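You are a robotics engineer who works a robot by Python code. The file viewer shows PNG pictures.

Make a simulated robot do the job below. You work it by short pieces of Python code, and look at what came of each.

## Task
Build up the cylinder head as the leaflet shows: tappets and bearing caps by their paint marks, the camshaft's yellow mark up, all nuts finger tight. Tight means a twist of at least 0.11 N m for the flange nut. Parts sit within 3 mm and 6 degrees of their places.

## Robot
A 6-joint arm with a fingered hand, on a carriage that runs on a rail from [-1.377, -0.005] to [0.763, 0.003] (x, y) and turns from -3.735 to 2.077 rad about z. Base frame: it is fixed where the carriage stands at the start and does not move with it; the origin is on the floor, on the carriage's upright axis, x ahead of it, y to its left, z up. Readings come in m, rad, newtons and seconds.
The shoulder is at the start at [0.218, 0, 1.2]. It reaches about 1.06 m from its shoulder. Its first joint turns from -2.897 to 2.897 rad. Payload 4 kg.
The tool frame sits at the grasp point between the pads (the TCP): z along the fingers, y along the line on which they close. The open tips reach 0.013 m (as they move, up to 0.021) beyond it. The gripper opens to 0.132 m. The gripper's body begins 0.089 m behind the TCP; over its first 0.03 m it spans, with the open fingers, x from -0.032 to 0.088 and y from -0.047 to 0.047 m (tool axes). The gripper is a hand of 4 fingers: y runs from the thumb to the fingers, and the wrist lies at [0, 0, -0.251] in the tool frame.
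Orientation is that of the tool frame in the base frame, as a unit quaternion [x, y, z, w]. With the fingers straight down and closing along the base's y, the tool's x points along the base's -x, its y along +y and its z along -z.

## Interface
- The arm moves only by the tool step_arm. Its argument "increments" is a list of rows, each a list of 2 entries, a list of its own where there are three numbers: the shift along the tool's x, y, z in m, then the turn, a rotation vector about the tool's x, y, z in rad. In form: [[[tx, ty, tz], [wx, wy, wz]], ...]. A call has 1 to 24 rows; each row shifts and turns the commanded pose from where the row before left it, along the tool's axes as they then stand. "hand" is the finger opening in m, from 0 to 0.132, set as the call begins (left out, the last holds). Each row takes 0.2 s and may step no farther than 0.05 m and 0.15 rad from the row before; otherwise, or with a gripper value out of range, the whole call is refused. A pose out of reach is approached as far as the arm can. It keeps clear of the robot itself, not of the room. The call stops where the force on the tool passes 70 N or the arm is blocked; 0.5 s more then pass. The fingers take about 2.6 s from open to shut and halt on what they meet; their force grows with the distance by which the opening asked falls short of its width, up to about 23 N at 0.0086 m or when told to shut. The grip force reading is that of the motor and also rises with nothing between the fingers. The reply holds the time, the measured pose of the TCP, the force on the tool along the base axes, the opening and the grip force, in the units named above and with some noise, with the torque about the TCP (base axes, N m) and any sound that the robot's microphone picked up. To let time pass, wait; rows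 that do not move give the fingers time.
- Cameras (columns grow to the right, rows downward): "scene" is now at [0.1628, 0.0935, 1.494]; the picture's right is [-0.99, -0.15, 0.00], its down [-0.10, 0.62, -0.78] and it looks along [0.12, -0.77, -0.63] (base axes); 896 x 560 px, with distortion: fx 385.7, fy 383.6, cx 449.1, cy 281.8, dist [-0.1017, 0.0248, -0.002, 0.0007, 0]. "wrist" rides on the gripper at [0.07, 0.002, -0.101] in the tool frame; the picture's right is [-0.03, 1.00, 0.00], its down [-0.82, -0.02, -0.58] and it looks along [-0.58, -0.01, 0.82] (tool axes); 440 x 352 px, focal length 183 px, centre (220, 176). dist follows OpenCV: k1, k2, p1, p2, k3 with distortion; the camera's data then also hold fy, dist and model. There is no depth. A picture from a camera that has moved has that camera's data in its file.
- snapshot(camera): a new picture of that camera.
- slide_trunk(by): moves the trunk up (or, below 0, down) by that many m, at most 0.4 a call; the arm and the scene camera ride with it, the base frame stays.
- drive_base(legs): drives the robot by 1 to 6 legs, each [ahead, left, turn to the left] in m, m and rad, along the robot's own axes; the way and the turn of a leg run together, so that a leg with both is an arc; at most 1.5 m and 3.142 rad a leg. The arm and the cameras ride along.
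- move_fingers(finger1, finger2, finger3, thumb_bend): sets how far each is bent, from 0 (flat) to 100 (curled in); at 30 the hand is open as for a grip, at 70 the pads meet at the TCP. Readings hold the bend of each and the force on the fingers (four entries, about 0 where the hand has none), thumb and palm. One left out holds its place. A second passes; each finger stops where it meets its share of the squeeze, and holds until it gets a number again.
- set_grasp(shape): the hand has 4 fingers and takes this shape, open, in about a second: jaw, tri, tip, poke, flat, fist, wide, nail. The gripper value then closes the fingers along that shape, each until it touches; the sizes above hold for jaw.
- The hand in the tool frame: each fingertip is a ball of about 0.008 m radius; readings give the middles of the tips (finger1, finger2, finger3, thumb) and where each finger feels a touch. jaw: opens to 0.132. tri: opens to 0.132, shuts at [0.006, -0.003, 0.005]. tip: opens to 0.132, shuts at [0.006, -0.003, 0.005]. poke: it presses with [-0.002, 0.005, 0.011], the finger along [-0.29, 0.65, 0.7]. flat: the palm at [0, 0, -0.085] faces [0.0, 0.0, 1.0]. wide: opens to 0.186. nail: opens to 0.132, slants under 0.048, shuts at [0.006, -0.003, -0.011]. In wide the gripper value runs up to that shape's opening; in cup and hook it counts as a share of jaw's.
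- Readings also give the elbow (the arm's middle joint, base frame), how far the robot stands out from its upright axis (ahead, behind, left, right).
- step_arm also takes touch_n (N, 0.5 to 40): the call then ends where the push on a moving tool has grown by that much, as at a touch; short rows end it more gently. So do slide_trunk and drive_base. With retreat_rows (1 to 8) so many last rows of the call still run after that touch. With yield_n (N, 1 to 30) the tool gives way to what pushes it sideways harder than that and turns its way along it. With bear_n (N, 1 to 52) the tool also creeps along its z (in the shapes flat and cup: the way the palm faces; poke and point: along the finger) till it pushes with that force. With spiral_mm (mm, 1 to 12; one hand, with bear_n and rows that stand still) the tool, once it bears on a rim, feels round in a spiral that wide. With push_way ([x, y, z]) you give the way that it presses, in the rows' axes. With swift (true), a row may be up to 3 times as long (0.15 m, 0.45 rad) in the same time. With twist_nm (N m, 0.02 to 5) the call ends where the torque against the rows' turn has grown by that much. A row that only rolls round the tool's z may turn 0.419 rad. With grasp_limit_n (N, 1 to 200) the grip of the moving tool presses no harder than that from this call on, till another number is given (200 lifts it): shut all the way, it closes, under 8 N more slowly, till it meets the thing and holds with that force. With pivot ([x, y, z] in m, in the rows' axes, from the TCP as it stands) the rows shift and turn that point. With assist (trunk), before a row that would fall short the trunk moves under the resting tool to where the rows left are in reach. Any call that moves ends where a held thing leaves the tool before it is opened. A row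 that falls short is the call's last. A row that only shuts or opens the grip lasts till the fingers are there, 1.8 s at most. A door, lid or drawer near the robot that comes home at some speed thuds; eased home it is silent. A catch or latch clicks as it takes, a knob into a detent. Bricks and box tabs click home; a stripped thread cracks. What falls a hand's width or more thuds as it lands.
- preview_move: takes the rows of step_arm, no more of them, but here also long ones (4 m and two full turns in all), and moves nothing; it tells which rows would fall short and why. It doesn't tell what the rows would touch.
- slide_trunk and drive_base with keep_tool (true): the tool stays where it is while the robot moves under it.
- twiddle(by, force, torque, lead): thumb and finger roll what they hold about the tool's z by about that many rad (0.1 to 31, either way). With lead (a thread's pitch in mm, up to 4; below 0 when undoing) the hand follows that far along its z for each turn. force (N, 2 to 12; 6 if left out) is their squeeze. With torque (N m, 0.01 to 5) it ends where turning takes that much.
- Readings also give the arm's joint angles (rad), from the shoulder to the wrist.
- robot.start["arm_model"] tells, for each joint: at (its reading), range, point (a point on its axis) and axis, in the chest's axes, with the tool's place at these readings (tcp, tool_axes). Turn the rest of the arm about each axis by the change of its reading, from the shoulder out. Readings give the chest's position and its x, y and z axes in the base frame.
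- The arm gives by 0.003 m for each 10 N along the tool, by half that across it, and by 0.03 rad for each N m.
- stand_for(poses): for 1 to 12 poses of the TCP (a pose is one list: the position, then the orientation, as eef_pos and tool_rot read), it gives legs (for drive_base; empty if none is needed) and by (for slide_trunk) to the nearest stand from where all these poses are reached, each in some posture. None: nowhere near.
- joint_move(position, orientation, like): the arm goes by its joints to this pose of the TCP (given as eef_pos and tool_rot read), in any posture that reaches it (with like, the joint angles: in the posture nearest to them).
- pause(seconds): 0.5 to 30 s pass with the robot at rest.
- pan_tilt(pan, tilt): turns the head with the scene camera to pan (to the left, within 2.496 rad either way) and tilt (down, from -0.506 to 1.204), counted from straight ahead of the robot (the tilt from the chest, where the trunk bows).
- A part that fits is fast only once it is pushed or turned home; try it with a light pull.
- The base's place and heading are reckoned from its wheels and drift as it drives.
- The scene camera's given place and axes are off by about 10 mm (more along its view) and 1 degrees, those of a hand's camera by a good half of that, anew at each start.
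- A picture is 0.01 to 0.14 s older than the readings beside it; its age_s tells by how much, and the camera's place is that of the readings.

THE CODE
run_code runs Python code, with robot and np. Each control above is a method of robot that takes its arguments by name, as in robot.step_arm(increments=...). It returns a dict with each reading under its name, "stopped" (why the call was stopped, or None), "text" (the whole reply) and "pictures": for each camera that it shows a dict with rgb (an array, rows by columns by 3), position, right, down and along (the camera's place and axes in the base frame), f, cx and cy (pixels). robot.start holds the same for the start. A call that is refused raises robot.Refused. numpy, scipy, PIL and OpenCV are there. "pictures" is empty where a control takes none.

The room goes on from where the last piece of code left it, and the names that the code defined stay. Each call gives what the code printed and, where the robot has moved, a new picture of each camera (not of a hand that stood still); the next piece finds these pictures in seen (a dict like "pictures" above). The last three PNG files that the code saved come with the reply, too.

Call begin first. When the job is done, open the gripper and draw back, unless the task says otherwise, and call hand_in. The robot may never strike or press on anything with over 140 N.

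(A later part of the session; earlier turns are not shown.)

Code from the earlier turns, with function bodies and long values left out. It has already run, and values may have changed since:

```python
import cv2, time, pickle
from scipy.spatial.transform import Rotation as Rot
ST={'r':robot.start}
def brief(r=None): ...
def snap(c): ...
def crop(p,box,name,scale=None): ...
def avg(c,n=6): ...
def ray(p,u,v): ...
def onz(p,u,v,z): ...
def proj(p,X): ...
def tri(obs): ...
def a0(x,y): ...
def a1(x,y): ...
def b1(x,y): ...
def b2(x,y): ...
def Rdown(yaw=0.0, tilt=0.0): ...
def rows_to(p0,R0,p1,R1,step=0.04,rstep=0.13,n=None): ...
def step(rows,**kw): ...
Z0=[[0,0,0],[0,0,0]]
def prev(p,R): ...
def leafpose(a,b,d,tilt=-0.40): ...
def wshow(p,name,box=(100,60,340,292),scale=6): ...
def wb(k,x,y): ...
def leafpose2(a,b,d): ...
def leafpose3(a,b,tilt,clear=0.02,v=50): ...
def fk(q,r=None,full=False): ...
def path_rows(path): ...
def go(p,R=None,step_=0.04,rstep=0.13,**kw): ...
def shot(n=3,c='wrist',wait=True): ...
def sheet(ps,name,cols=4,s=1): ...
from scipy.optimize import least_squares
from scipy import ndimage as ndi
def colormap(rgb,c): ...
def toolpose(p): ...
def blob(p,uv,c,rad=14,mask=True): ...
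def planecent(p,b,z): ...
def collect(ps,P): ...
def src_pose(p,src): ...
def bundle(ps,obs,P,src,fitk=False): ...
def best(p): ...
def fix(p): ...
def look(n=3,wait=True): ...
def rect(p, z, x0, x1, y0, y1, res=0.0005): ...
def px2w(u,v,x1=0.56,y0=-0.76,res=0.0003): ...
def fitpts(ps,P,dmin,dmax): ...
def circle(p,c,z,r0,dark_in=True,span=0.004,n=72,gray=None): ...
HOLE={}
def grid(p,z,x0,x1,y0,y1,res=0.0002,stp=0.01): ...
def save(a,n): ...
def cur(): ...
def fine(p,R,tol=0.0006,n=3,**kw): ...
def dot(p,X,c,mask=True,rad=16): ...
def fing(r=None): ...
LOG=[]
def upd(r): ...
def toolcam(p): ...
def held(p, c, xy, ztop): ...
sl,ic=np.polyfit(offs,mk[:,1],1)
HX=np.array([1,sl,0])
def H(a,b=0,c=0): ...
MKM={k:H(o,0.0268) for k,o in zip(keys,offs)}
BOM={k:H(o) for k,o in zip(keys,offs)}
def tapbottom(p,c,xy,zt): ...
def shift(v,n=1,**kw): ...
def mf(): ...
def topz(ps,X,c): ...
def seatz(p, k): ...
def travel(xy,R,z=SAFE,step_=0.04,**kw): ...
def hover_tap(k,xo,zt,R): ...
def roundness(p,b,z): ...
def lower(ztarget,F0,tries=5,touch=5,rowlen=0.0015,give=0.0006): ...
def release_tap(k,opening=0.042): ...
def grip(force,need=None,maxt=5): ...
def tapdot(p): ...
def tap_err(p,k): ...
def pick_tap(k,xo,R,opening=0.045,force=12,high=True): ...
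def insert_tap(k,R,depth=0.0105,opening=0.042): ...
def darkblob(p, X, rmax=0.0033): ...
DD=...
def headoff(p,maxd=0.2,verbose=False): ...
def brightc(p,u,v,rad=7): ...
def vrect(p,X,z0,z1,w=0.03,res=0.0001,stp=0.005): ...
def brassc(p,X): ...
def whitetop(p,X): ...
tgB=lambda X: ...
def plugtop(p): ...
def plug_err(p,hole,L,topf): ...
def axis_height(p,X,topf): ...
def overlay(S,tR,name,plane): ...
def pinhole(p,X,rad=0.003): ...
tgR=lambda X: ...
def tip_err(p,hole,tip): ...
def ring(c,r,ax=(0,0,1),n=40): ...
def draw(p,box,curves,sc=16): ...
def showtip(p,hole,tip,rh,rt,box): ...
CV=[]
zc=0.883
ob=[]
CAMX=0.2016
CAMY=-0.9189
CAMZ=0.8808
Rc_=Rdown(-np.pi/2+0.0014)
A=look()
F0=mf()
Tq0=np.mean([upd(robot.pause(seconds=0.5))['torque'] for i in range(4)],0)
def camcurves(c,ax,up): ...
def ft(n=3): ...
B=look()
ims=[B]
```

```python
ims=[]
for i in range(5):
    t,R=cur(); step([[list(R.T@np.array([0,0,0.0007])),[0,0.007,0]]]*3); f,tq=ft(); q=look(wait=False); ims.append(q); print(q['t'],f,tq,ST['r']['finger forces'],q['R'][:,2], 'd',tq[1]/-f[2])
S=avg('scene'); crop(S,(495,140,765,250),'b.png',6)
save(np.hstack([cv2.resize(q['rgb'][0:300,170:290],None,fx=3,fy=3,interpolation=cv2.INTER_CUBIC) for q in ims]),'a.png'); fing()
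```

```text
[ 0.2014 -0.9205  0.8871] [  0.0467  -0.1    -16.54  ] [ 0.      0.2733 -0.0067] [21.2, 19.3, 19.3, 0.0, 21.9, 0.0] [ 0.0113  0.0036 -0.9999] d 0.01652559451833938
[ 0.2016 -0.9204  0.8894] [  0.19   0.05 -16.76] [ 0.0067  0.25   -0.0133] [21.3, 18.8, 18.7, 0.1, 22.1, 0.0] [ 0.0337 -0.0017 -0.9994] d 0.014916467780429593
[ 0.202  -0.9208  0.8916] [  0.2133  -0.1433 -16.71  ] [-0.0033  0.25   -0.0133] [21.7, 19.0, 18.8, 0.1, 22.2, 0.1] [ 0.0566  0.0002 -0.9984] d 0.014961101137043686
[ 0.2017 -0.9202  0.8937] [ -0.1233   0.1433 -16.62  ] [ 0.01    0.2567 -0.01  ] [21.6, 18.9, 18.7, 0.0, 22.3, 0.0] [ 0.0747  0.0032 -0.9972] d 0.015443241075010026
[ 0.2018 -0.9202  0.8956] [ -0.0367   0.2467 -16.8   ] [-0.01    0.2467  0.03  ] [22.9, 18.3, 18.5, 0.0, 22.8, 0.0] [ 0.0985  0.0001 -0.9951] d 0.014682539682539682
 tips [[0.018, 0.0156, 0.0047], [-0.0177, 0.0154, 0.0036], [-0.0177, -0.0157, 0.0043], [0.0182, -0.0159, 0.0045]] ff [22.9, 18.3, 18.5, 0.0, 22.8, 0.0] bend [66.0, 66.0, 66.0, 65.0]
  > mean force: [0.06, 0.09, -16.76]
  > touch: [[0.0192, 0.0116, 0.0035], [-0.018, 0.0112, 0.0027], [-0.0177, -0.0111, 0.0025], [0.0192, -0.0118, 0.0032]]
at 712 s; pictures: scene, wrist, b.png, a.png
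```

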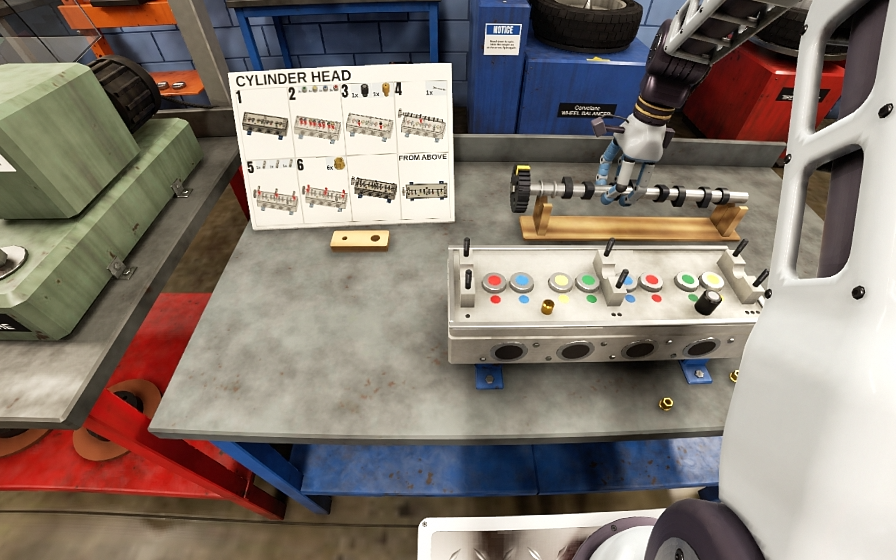

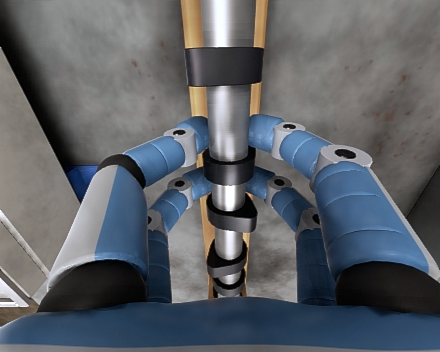

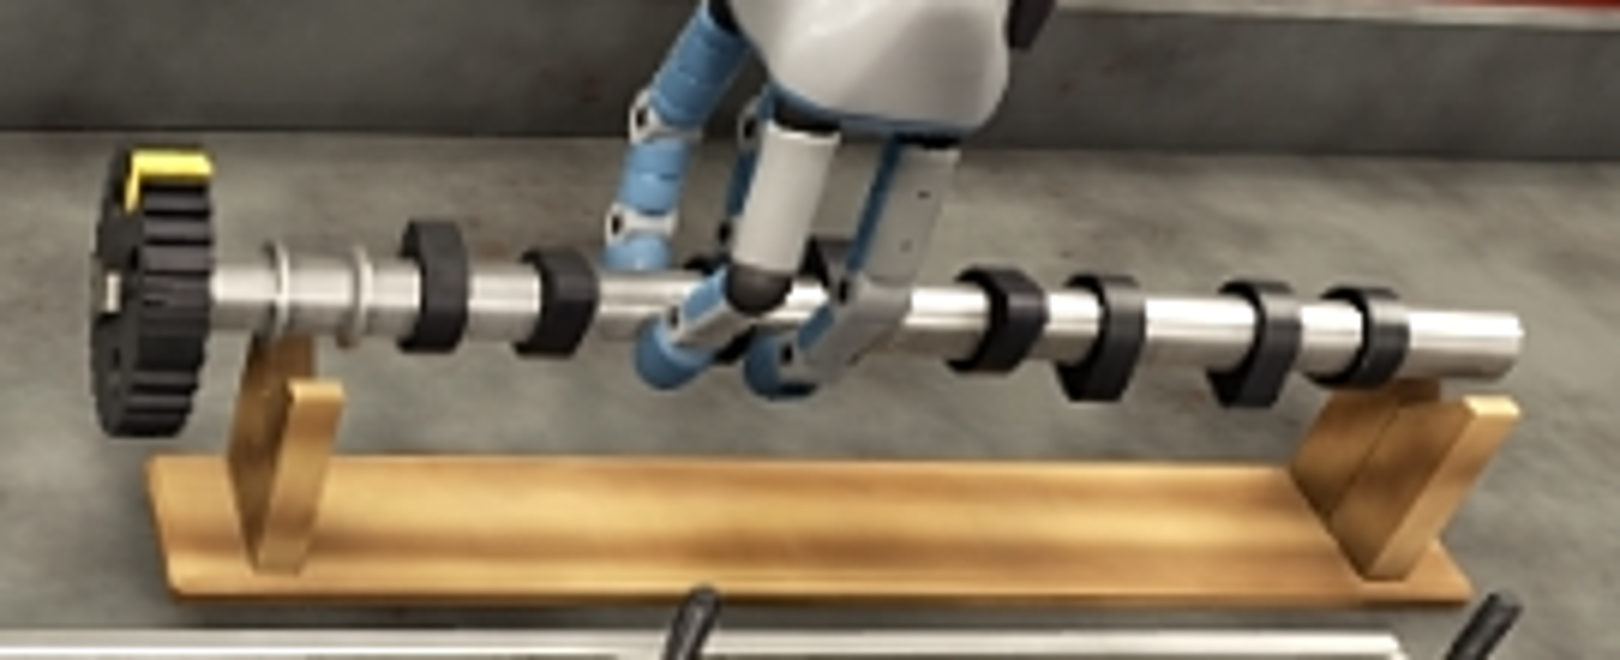

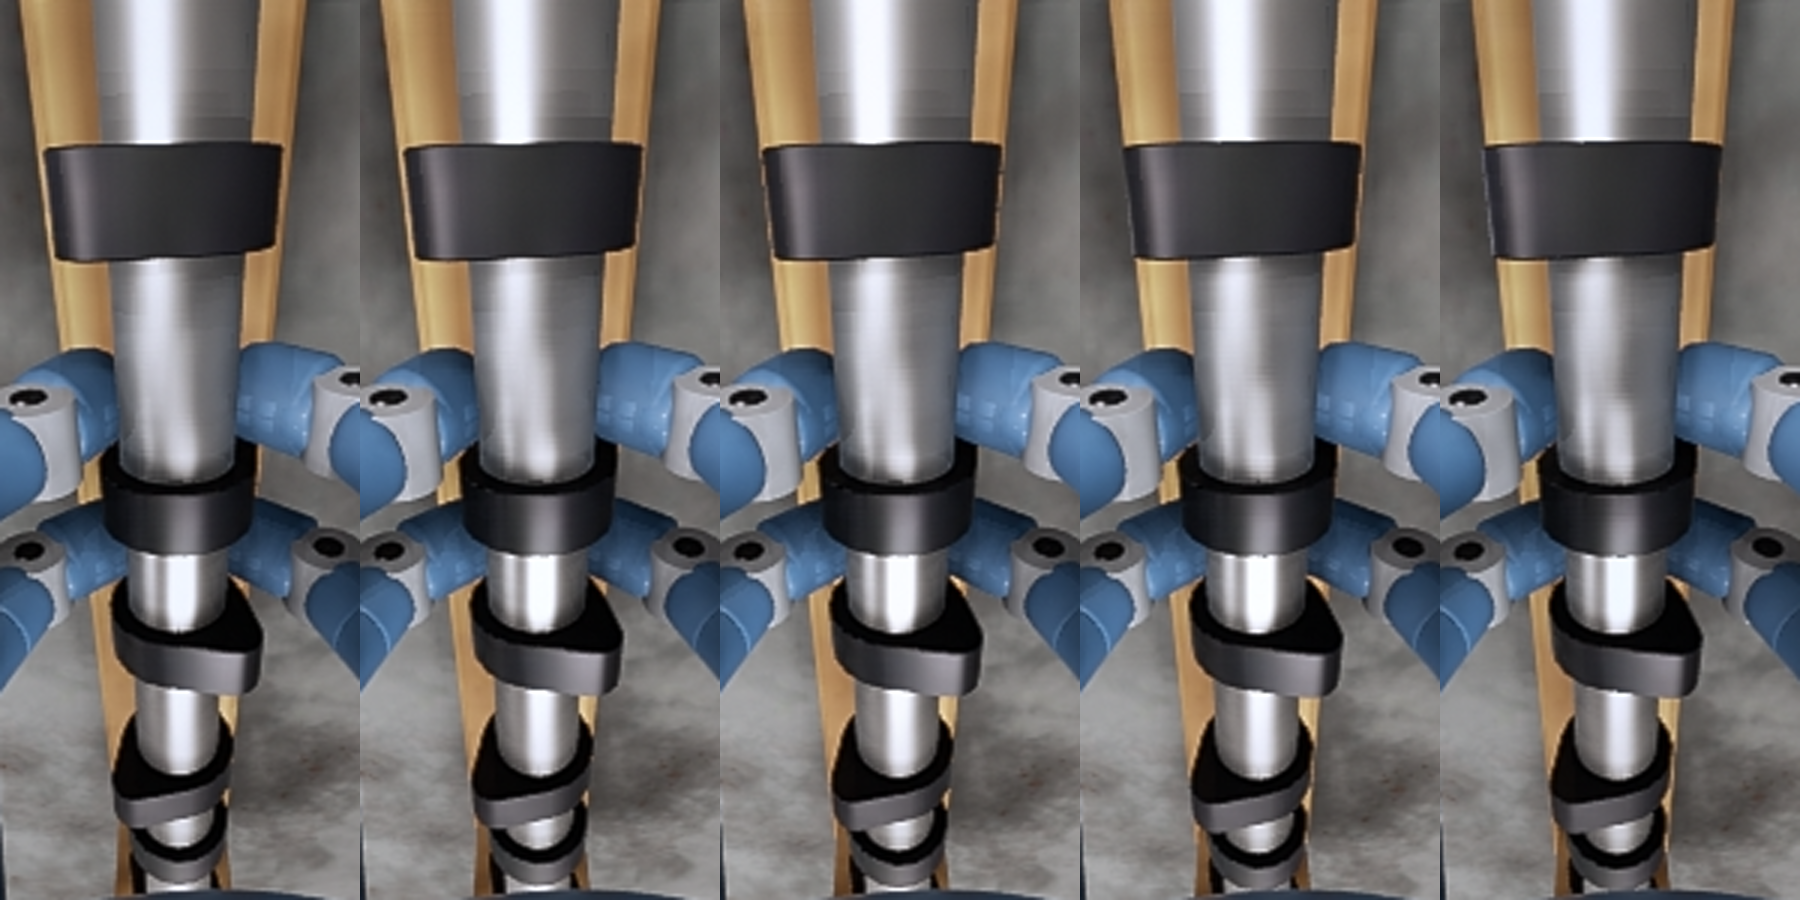

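```python
Rcam=Rdown(-np.pi/2+sl,0.065)
t,R=cur(); go([t[0],t[1],0.92],Rdown(-np.pi/2+0.0014,0.065),step_=0.005,rstep=0.01); go([t[0],t[1],1.04],Rcam,step_=0.01); print(ft(2),ST['r']['finger forces'])
b=BOM['y3']
go([b[0],b[1],1.04],Rcam,step_=0.0125); print(ft(2),ST['r']['finger forces'])
go([b[0],b[1],1.005],Rcam,step_=0.007); p=look(); print(p['t'],p['R'])
S=avg('scene'); crop(S,(400,150,800,340),'b.png',4.4); crop(p,(120,0,340,310),'a.png',3.5)
```

```text
(array([  0.275,   0.05 , -16.685]), array([ 0.01 ,  0.275, -0.015])) [21.8, 18.8, 18.9, 0.0, 21.9, 0.1]
(array([  0.185,  -0.04 , -16.285]), array([ 0.005,  0.24 , -0.015])) [22.0, 18.6, 18.6, 0.0, 22.1, 0.1]
[ 0.3606 -0.6677  1.0043] [[ 0.9981  0.0066  0.0617]
 [ 0.0066 -1.      0.001 ]
 [ 0.0617 -0.0006 -0.9981]]
at 726 s; pictures: scene, wrist, b.png, a.png
```

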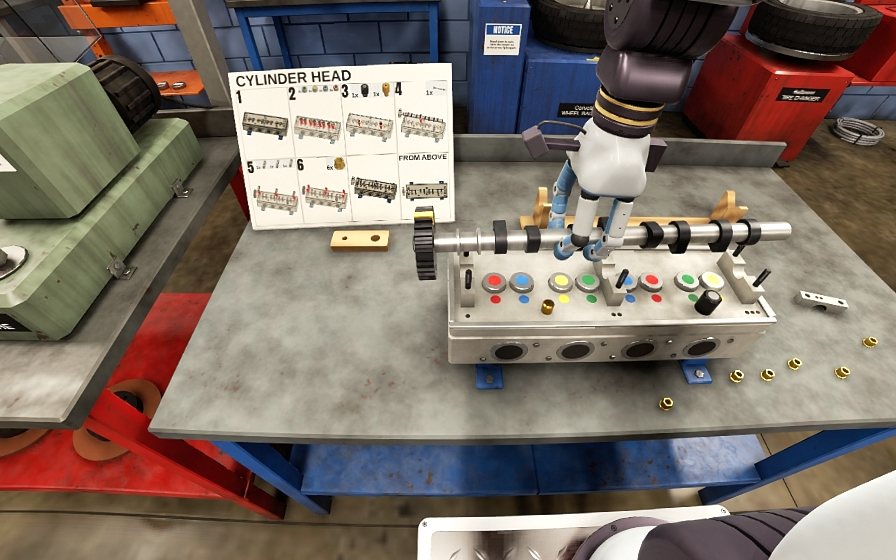

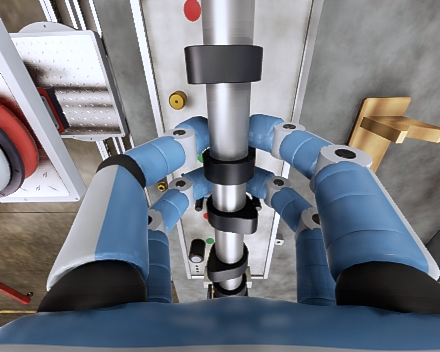

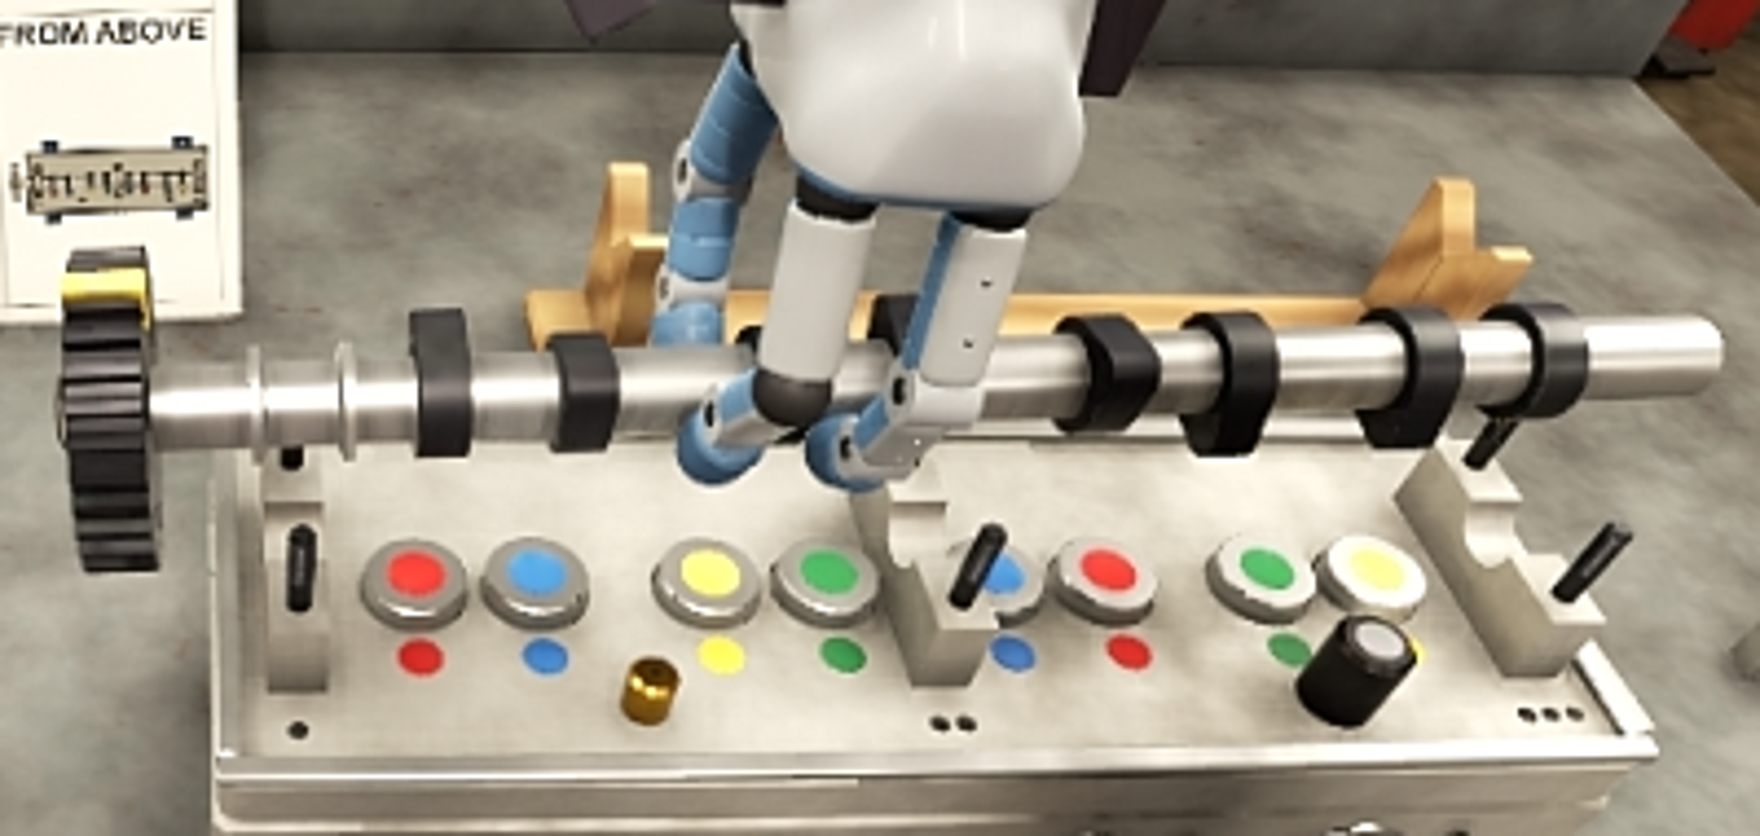

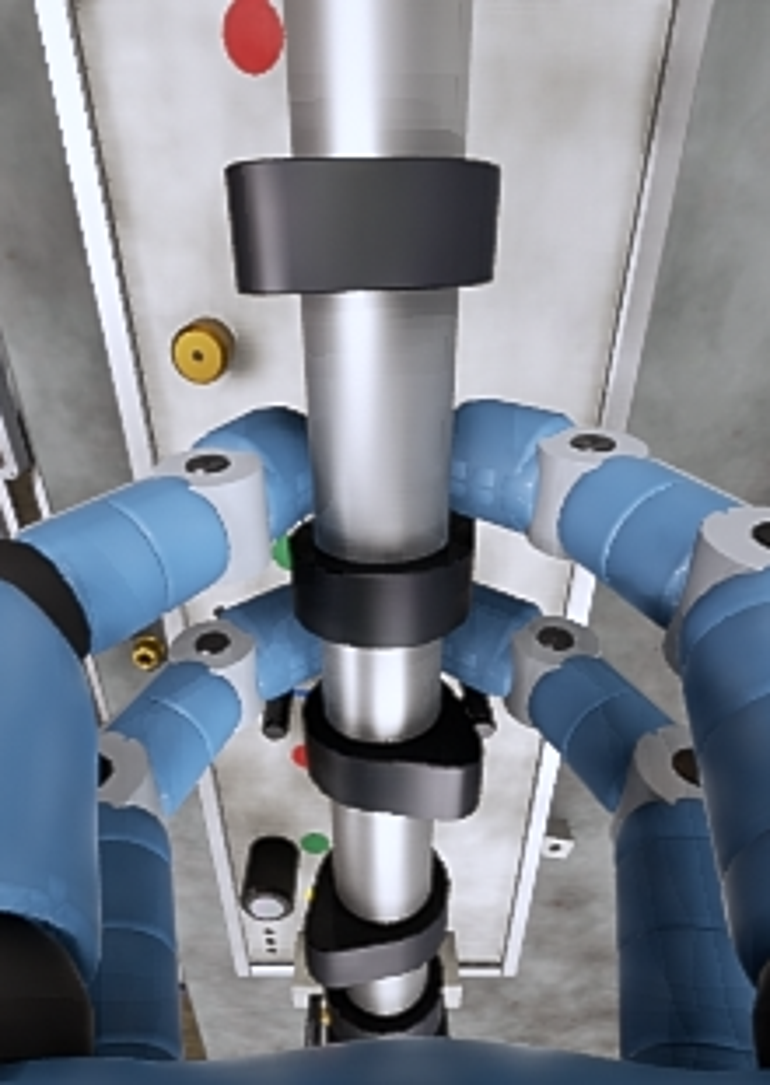

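```python
def sc(x,y): return np.array([400+x/4.4-.5,150+y/4.4-.5])
pts=[(MKM['r1'],sc(420,657)),(MKM['b2'],sc(545,656)),(MKM['y3'],sc(721,655)),(MKM['g4'],sc(843,654)),(MKM['b5'],sc(1012,653)),(MKM['r6'],sc(1128,652)),
 (DD['d1'],sc(298,730)),(DD['d2a'],sc(940,724)),(DD['d2b'],sc(966,723)),(DD['d3a'],sc(1527,715)),(DD['d3c'],sc(1574,714)),
 (H(0.195,0.029,0.0577),sc(302,531)),(H(0,0.029,0.0577),sc(994,530)),(H(-0.195,0.029,0.0577),sc(1620,529)),
 (HOLE['bigM']+[0,0,0.029],sc(1381,639)),(BOM['r1']+[0,0,0.0077],sc(415,573)),(BOM['y8']+[0,0,0.0077],sc(1378,568)),
 (np.array([0.3316,-0.9448,0.883]),sc(627,171)),(np.array([-0.059,-0.9462,0.883]),sc(1453,185)),(np.array([-0.059,-0.8935,0.883]),sc(1512,255))]
def scene_fix(S,x):
    q=dict(S); C=np.array([S['right'],S['down'],S['along']]).T
    q['position']=S['position']+C@x[:3]; q['right'],q['down'],q['along']=(C@Rot.from_rotvec(x[3:6]).as_matrix()).T; return q
s=least_squares(lambda x:np.concatenate([proj(scene_fix(S,x),P)-uv for P,uv in pts]+[x[:3]/0.03,x[3:]/0.05]),np.zeros(6),loss='soft_l1',f_scale=0.5)
SX=s.x; print(SX,np.round(s.fun[:-6],1)); SF=scene_fix(S,SX)
def edges_w(p,rows):
    g=p['rgb'].astype(float); out=[]
    return out
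# silhouette points of the 24 mm shaft, picked in both pictures
def wc(x,y): return np.array([120+x/3.5-.5,y/3.5-.5])
sil=[(p,wc(286,40)),(p,wc(472,40)),(p,wc(303,330)),(p,wc(459,330)),(p,wc(326,680)),(p,wc(440,680)),(p,wc(333,850)),(p,wc(434,850)),
     (SF,sc(200,362)),(SF,sc(200,451)),(SF,sc(510,353)),(SF,sc(510,438)),(SF,sc(1320,326)),(SF,sc(1320,396)),(SF,sc(1650,317)),(SF,sc(1650,378))]
def shaftres(x,sil):
    c=np.array([0.36,x[0],x[1]]); ax=np.array([1,x[2],x[3]]); ax/=np.linalg.norm(ax); out=[]
    for q,uv in sil:
        o,d=ray(q,*uv); n=np.cross(d,ax); n/=np.linalg.norm(n); out.append(abs((o-c)@n)-x[4])
    return np.array(out)*1000
s=least_squares(shaftres,[-0.668,1.005,0,0,0.012],args=(sil,),x_scale=[.001,.001,.01,.01,.001]); print(s.x,np.round(s.fun,2))
c=np.array([0.36,s.x[0],s.x[1]]); ax=np.array([1,s.x[2],s.x[3]]); ax/=np.linalg.norm(ax)
def onaxis(q,uv,c,ax):
    o,d=ray(q,*uv); n=np.cross(d,ax); m=np.cross(n,d); return (o-c)@m/(ax@m)
print('collars',[c+ax*onaxis(SF,sc(*v),c,ax) for v in ((256,352),(345,348))], 'ped1',H(0.195))
o,d=ray(SF,*sc(103,281)); M=o+d*((c+ax*0.1825-o)@ax-0)/(d@ax) if abs(d@ax)>0.3 else None
cg=c+ax*onaxis(SF,sc(103,281),c,ax); n=np.cross(d,ax); n/=np.linalg.norm(n); print('gear',cg,'dist of mark ray from axis',(o-c)@n, 'ray elev',np.degrees(np.arctan2(-d[2],-d[1])))
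```

```text
[ 0.0012 -0.0033  0.0138 -0.0025  0.0122  0.0062] [-0.1 -0.1 -0.  -0.  -0.  -0.1 -0.1 -0.   0.1 -0.2  0.2 -0.2 -0.1  0.1  0.1 -0.   0.1  0.1 -0.  -0.3 -0.2 -0.3 -0.1  0.4  0.3  0.3  0.4  0.1 -0.2 -0.5 -0.1
  0.1 -0.4  0.2  0.2 -0.2  0.3  0.2 -0.1  0.5]
[-0.6677  1.0084  0.0158 -0.0503  0.0112] [ 0.39  0.75  0.49  0.8   0.18  0.25  0.93  0.58  1.29  0.76 -0.12  1.07 -1.45 -1.16 -2.23 -2.56]
collars [array([ 0.5025, -0.6654,  1.0012]), array([ 0.4783, -0.6658,  1.0024])] ped1 [ 0.4907 -0.6679  0.9203]
gear [ 0.543  -0.6648  0.9992] dist of mark ray from axis 0.035711811328582456 ray elev 38.81506904493898
at 726 s; pictures: none, as the robot has not moved
```

```python
def refine_sil(q,c,ax,alist,sides=(1,-1),r=0.012,span=2.5):
    g=q['rgb'].astype(float); out=[]
    for a in alist:
        P=c+ax*a; v=P-q['position']; n=np.cross(v,ax); n/=np.linalg.norm(n); vv=v-ax*(v@ax); D=np.linalg.norm(vv); vv/=D
        for sg in sides:
            E=P+r*(sg*n*np.sqrt(1-(r/D)**2)-vv*r/D); uv=proj(q,E); dn=proj(q,E+sg*n*0.001)-uv; dn/=np.linalg.norm(dn); dt=np.array([-dn[1],dn[0]])
            ts=np.arange(-span-1,span+1,0.1); prof=0
            for k in (-1.5,-0.5,0.5,1.5):
                pp=uv+np.outer(ts,dn)+k*dt; prof=prof+np.stack([ndi.map_coordinates(g[...,ch],[pp[:,1],pp[:,0]],order=1) for ch in range(3)],1)
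            gr=np.linalg.norm(ndi.gaussian_filter1d(prof,4,axis=0,order=1),axis=1); gr[np.abs(ts)>span]=0
            out.append((q,uv+dn*ts[np.argmax(gr)]))
    return out
def fitshaft(p,SF,c,ax):
    for it in range(3):
        sil=refine_sil(p,c,ax,[0.07,0.075,0.04,0.035,0.02,-0.022,-0.058,-0.066])+refine_sil(SF,c,ax,[0.165,0.16,0.155,0.13,0.105,0.073,0.04,-0.07,-0.11,-0.155,-0.165,-0.2,-0.245,-0.255],span=1.8)
        x0=np.array([c[1]+(0.36-c[0])*ax[1],c[2]+(0.36-c[0])*ax[2],ax[1],ax[2]])
        s=least_squares(lambda x:shaftres([*x,0.012],sil),x0,x_scale=[.001,.001,.01,.01],loss='cauchy',f_scale=0.4)
        c=np.array([0.36,s.x[0],s.x[1]]); ax=np.array([1,s.x[2],s.x[3]]); ax/=np.linalg.norm(ax)
    print('axis',c,ax,'med res',np.median(np.abs(s.fun)).round(2)); return c,ax
def camover(p,SF,c,ax,a0):
    # a0: place along the axis of lobe 3
    cs=[]
    for a in (0.157,0.119,0.065,0.027,-0.027,-0.065,-0.119,-0.157):
        for s_ in(-0.007,0.007): cs.append((ring(c+ax*(a0+a-0.065+s_),0.016,ax),(0,255,0)))
    for a in (0.184,0.206): cs.append((ring(c+ax*(a0+a-0.065),0.0155,ax),(255,0,0)))
    up=np.array([0,0,1.]); up-=ax*(up@ax)
    cs.append(([c+ax*(a0+a)+up*0.046 for a in(0.170,0.192)],(255,0,0)))
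    cs.append((ring(c+ax*(a0+0.171),0.045,ax),(0,0,255)))
    cs.append((ring(c+ax*(a0-0.275),0.012,ax),(0,0,255)))
    save(draw(p,(170,0,290,300),cs[2:12],3.6),'a.png'); save(draw(SF,(400,190,800,320),cs,4.4),'b.png')
c,ax=fitshaft(p,SF,np.array([0.36,-0.6680,1.0075]),np.array([1,0.008,-0.04])); camover(p,SF,c,ax,0.0005)
print('in tool',p['R'].T@(c-p['t']),p['R'].T@ax, headoff(p))
```

```text
axis [ 0.36   -0.6676  1.0069] [ 0.999   0.0147 -0.0412] med res 0.23
in tool [-0.0005 -0.0001 -0.0026] [ 0.9947 -0.0081  0.1028] None
at 726 s; pictures: a.png, b.png
```

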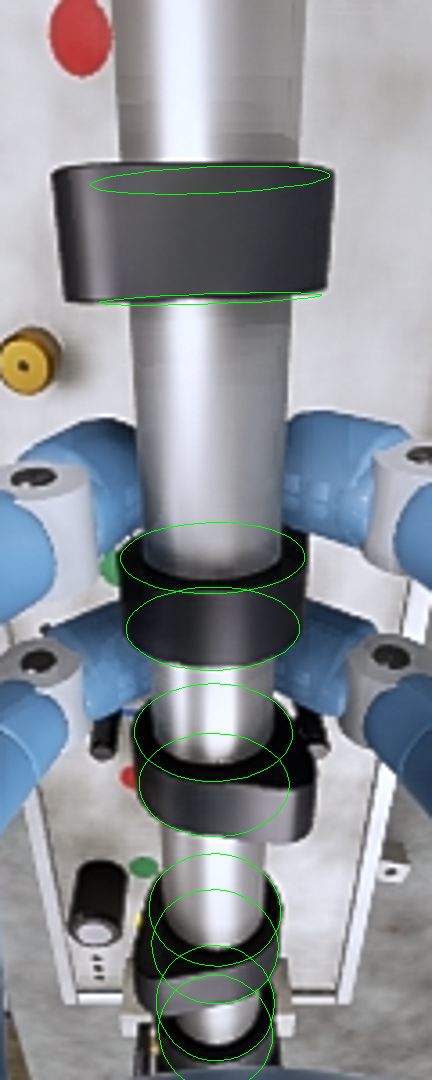

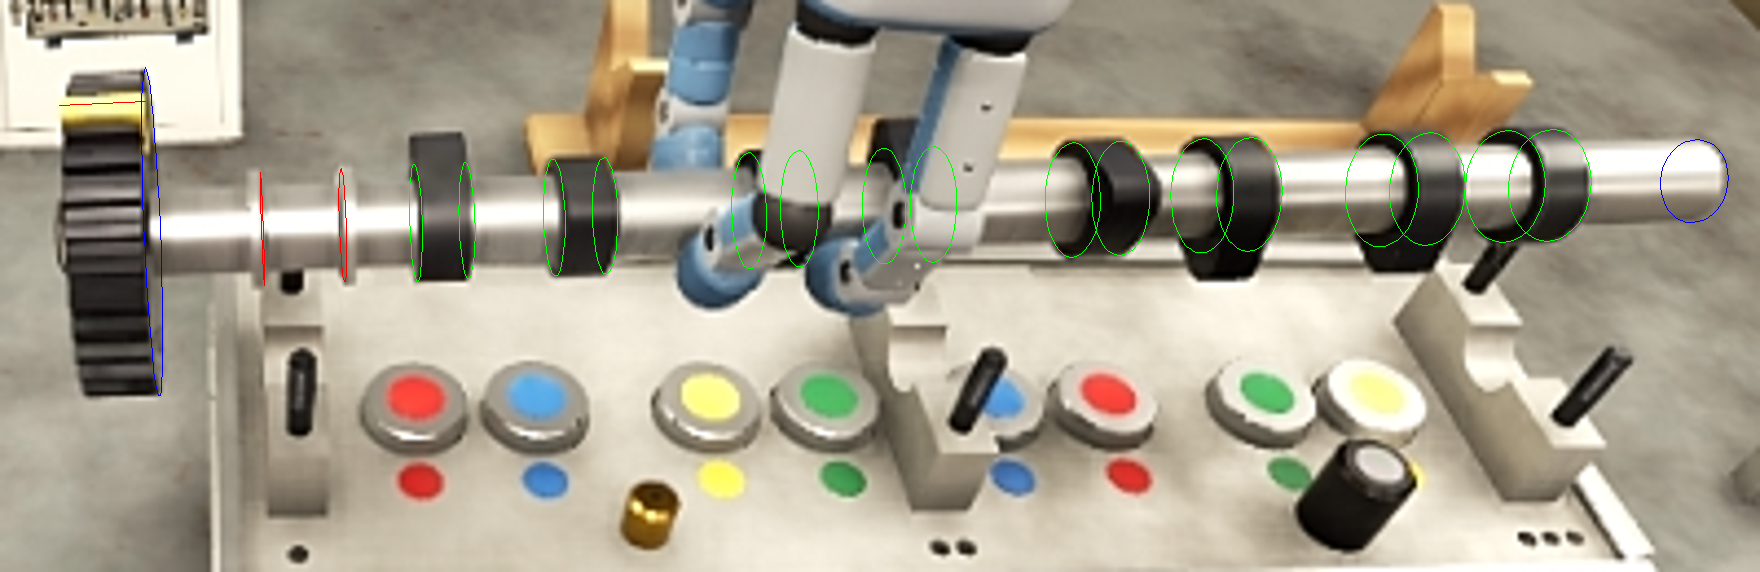

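```python
def cam_move(p,c,ax,a0,zt,n=8,**kw):
    # bring lobe 3 over bore 3 at axis height zt, axis along the head
    L3=c+ax*a0; axis=np.cross(ax,HX/np.linalg.norm(HX)); dR=Rot.from_rotvec(axis).as_matrix()
    tgt=np.array([*BOM['y3'][:2],zt]); t,R=p['t'],p['R']
    R1=dR@R; t1=tgt-dR@(L3-t)
    rows=rows_to(t,R,t1,R1,n=n); return step(rows,**kw)
def cam_measure(ct,axt):
    p=look(); SF=scene_fix(avg('scene',3),SX)
    c=p['t']+p['R']@ct; ax=p['R']@axt; L3=c.copy(); c=c+ax*(0.36-c[0])/ax[0]
    c,ax=fitshaft(p,SF,c,ax); a0=(L3-c)@ax; camover(p,SF,c,ax,a0); return p,SF,c,ax,a0
ct=p['R'].T@(c+ax*0.0005-p['t']); axt=p['R'].T@ax
cam_move(p,c,ax,0.0005,0.964,n=12); 
p,SF,c,ax,a0=cam_measure(ct,axt); print(a0,p['R'].T@ax,ft(1))
```

```text
axis [ 0.36   -0.6709  0.966 ] [0.9997 0.0125 0.0204] med res 0.97
-1.730673405540329e-05 [ 0.9966 -0.0136  0.0808] (array([ -5.66,   0.8 , -15.  ]), array([0.02, 0.24, 0.05]))
at 729 s; pictures: scene, wrist, a.png, b.png
```

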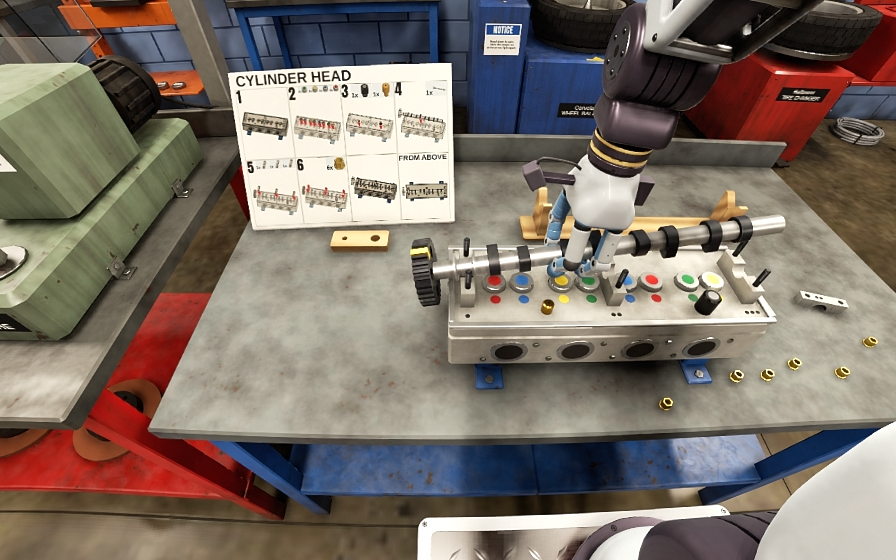

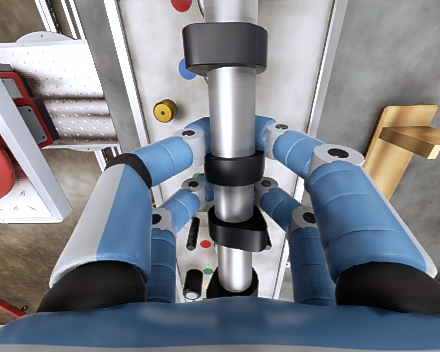

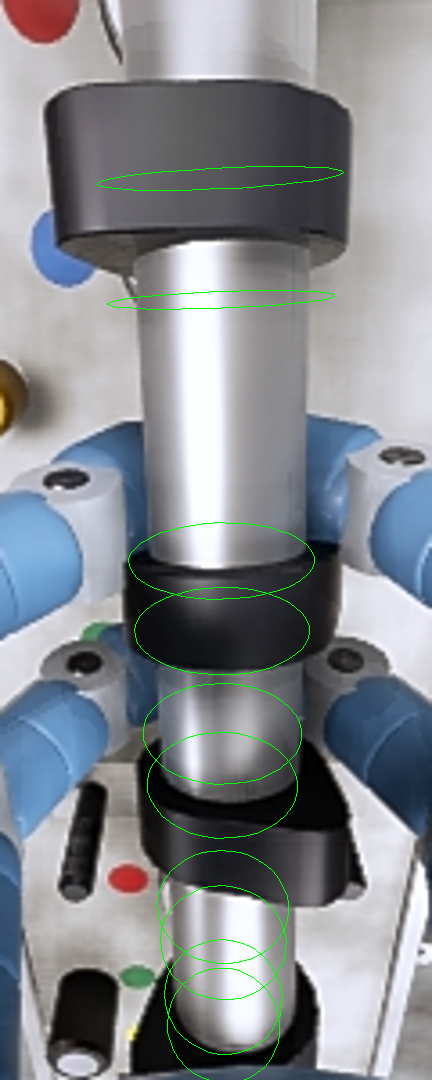

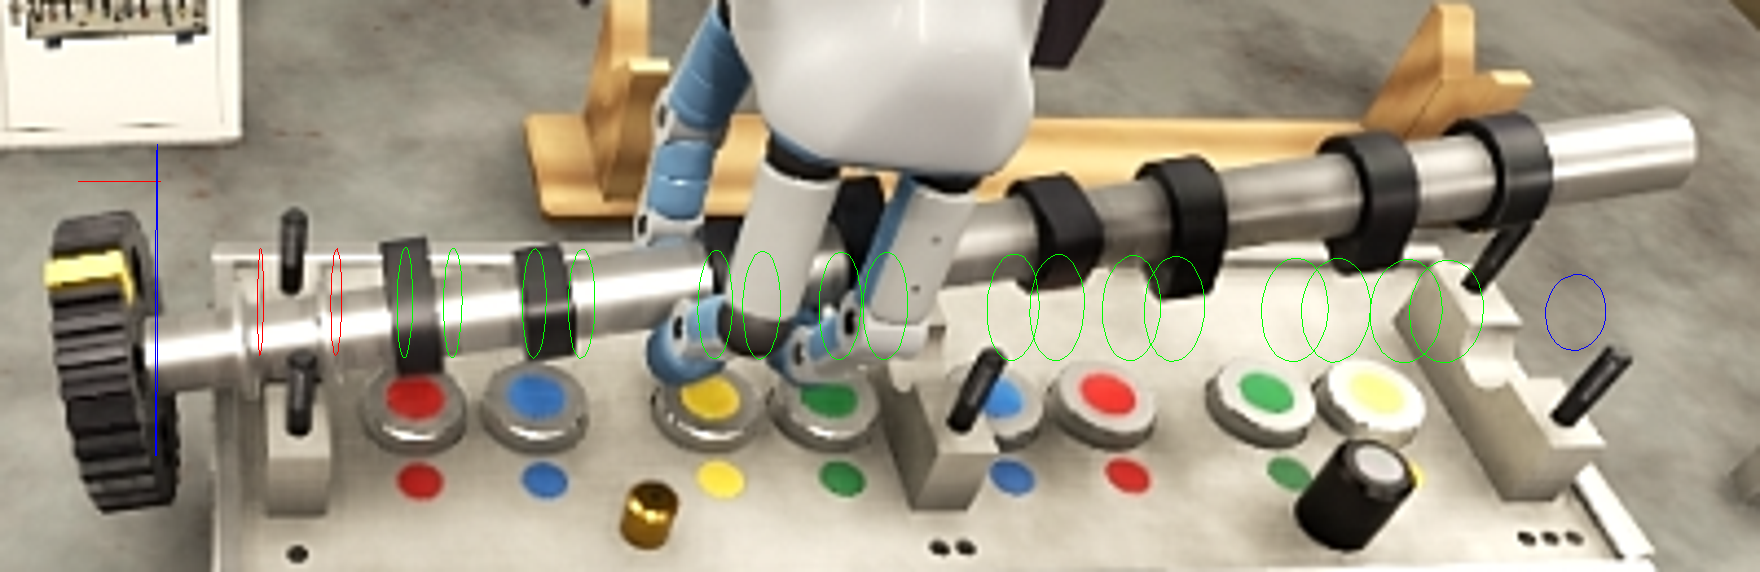

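```python
brief(); fing()
for r in LOG[-4:]: print(r['time'],r['eef_pos'],r['wrist_force'],r['torque'],r['width'],r['finger forces'],r['fingertips'])
c0=np.array([0.36,-0.6725,0.975]); ax0=np.array([1,0.03,-0.19]); ax0/=np.linalg.norm(ax0)
def sc2(x,y): return np.array([400+x/4.4-.5,190+y/4.4-.5])
def wc2(x,y): return np.array([170+x/3.6-.5,y/3.6-.5])
sil=[(p,wc2(121,30)),(p,wc2(317,30)),(p,wc2(137,300)),(p,wc2(309,300)),(p,wc2(146,500)),(p,wc2(306,500)),(p,wc2(158,720)),(p,wc2(298,720)),(p,wc2(172,950)),(p,wc2(297,950)),
 (SF,sc2(190,301)),(SF,sc2(190,389)),(SF,sc2(620,246)),(SF,sc2(620,330)),(SF,sc2(1270,163)),(SF,sc2(1270,243)),(SF,sc2(1620,117)),(SF,sc2(1620,197))]
s=least_squares(lambda x:shaftres([*x,0.012],sil),[-0.6725,0.975,0.03,-0.19],x_scale=[.001,.001,.01,.01]); print(s.x,np.round(s.fun,1))
c=np.array([0.36,s.x[0],s.x[1]]); ax=np.array([1,s.x[2],s.x[3]]); ax/=np.linalg.norm(ax)
a_c=[onaxis(SF,sc2(*v),c,ax) for v in ((236,283),(320,272))]; print([c+ax*a for a in a_c]); a0=np.mean(a_c)-0.130; print(a0)
camover(p,SF,c,ax,a0); print('in tool',p['R'].T@(c+ax*a0-p['t']),p['R'].T@ax)
S=avg('scene',6); crop(S,(400,220,540,330),'c.png',10)
```

```text
t 729.5 pos [0.3599, -0.6692, 0.9624] z [ 0.102  0.006 -0.995] y [-0.002 -1.    -0.006] F [-5.3, 1.6, -14.3] T [0.02, 0.24, 0.05] w 0.0106 gf 23.0 stop None
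 tips [[0.0184, 0.0108, 0.0038], [-0.0177, 0.0051, 0.0001], [-0.0176, -0.0039, 0.0012], [0.0178, -0.0084, 0.0028]] ff [21.6, 0.0, 0.1, 0.1, 19.0, 0.0] bend [69.0, 73.0, 73.0, 67.0]
  > mean force: [-5.66, 0.8, -15.0]
  > touch: [[0.0187, 0.0109, -0.0006], -, -, [0.0181, -0.0076, -0.0028]]
725.7 [0.361, -0.668, 1.0052] [0.2, -0.6, -16.3] [-0.06, 0.26, -0.02] 0.016 [21.9, 18.7, 18.6, 0.0, 22.1, 0.0] [[0.018, 0.0156, 0.0047], [-0.0177, 0.0154, 0.0036], [-0.0177, -0.0157, 0.0043], [0.0182, -0.0159, 0.0045]]
728.5 [0.3599, -0.6692, 0.9626] [-6.2, 1.3, -15.1] [0.03, 0.25, 0.03] 0.0106 [21.5, 0.0, 0.0, 0.1, 19.0, 0.0] [[0.0184, 0.0108, 0.0038], [-0.0177, 0.0051, 0.0001], [-0.0176, -0.0039, 0.0012], [0.0178, -0.0084, 0.0028]]
729.0 [0.3599, -0.6692, 0.9624] [-5.3, 1.1, -15.0] [0.03, 0.24, 0.02] 0.0106 [21.5, 0.0, 0.0, 0.0, 18.9, 0.1] [[0.0184, 0.0108, 0.0038], [-0.0177, 0.0051, 0.0001], [-0.0176, -0.0039, 0.0012], [0.0178, -0.0084, 0.0028]]
729.5 [0.3599, -0.6692, 0.9624] [-5.3, 1.6, -14.3] [0.02, 0.24, 0.05] 0.0106 [21.6, 0.0, 0.1, 0.1, 19.0, 0.0] [[0.0184, 0.0108, 0.0038], [-0.0177, 0.0051, 0.0001], [-0.0176, -0.0039, 0.0012], [0.0178, -0.0084, 0.0028]]
[-0.6714  0.9794  0.0207 -0.1724] [-0.3 -0.  -0.4 -0.3 -0.  -0.1  0.1 -0.6 -0.   0.2  1.   1.   0.2  0.1 -0.5 -0.6 -0.5 -0.5]
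[array([ 0.5056, -0.6684,  0.9543]), array([ 0.481 , -0.6689,  0.9586])]
0.0053159310263238835
in tool [ 0.0066  0.0019 -0.0156] [ 0.963  -0.0207  0.2686]
at 729 s; pictures: a.png, b.png, c.png
```

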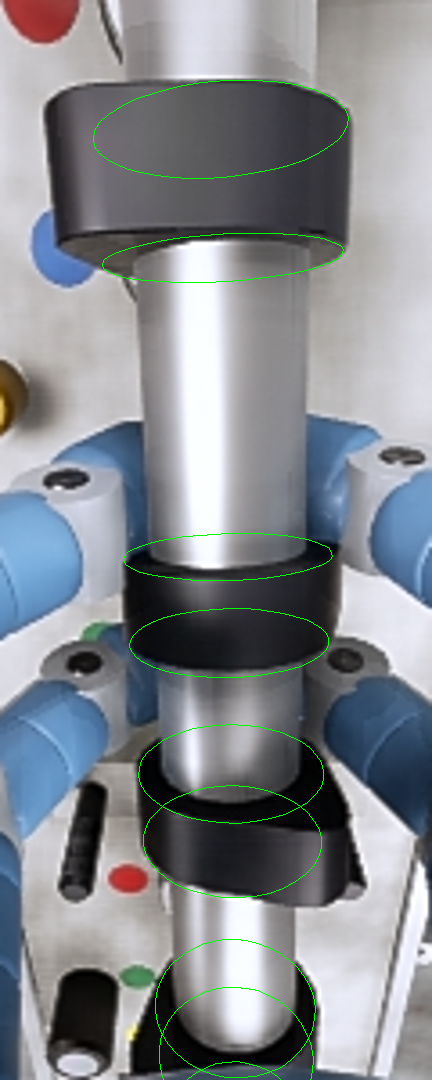

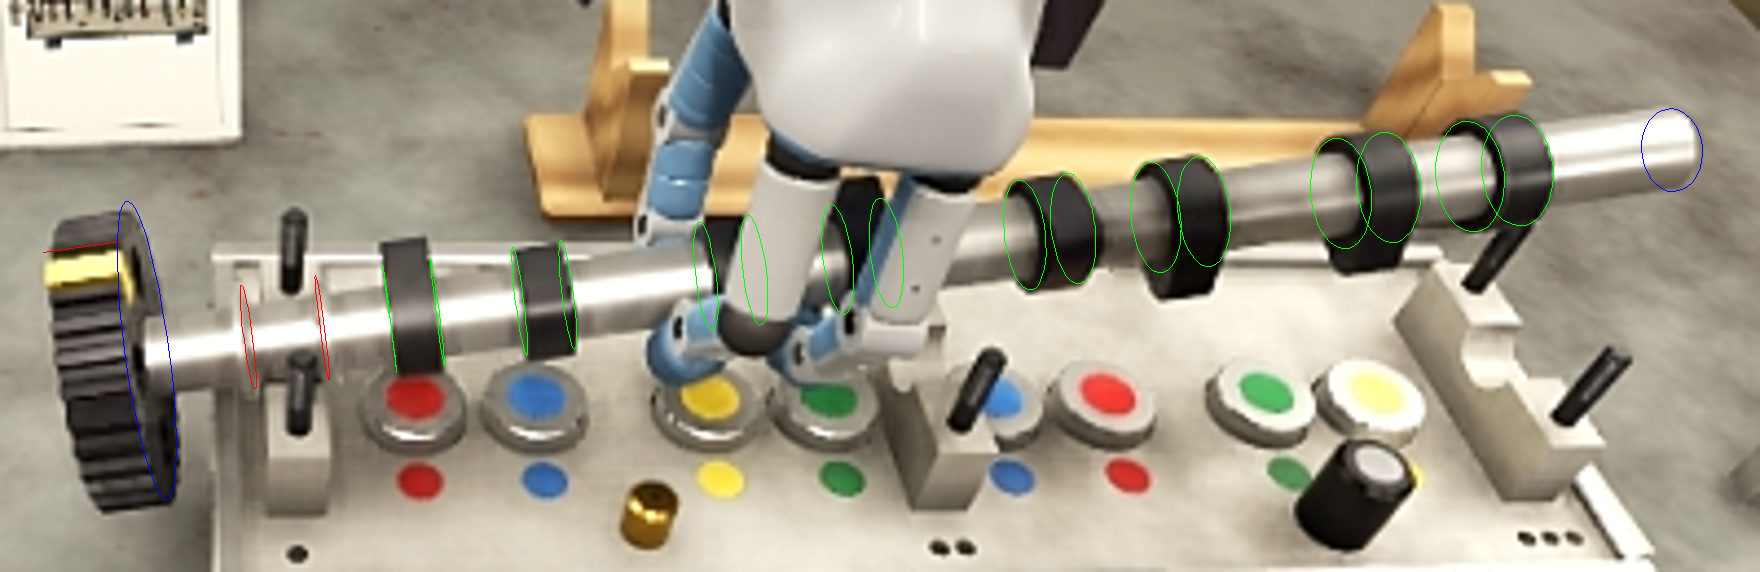

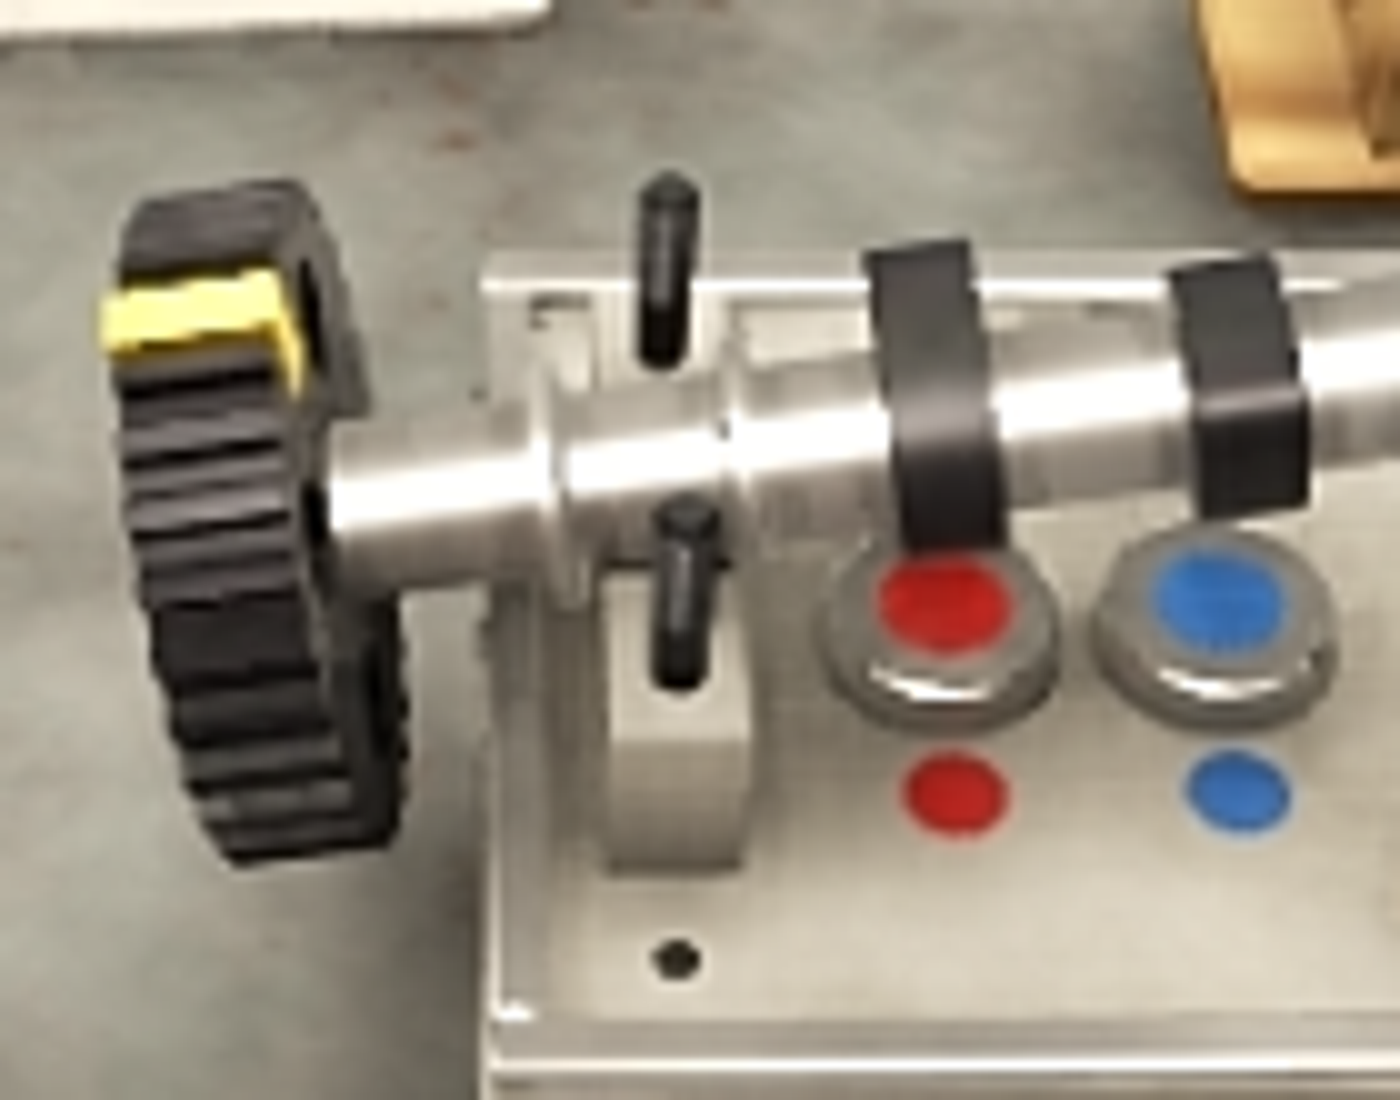

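```python
def camstat():
    f,tq=ft(1); r=ST['r']; print(cur()[0],'F',f,'T',tq,r['finger forces'],np.round(np.array(r['fingertips'])[[0,3]][:,1:]*1000,1).tolist()); return f
shift([-0.0015,0.0015,-0.002],3); camstat()
shift([0,0.001,-0.004],4); f=camstat()
shift([0,0,-0.004],4); f=camstat()
S=avg('scene',3); crop(S,(400,190,800,330),'b.png',4.4)
```

```text
[ 0.3596 -0.6682  0.96  ] F [ -1.93   0.44 -15.56] T [0.   0.25 0.  ] [21.3, 0.1, 0.2, 0.0, 18.5, 0.0] [[10.5, 3.9], [-8.4, 2.8]]
[ 0.3592 -0.6666  0.9557] F [ -1.54  -0.02 -15.54] T [0.02 0.27 0.  ] [20.8, 0.0, 0.0, 0.1, 17.9, 0.0] [[10.5, 3.9], [-8.4, 2.8]]
[ 0.3593 -0.6669  0.952 ] F [ -2.7    0.49 -15.77] T [0.   0.21 0.01] [20.1, 0.1, 0.0, 0.1, 17.6, 0.1] [[8.9, 3.6], [-8.4, 2.8]]
at 734 s; pictures: scene, wrist, b.png
```

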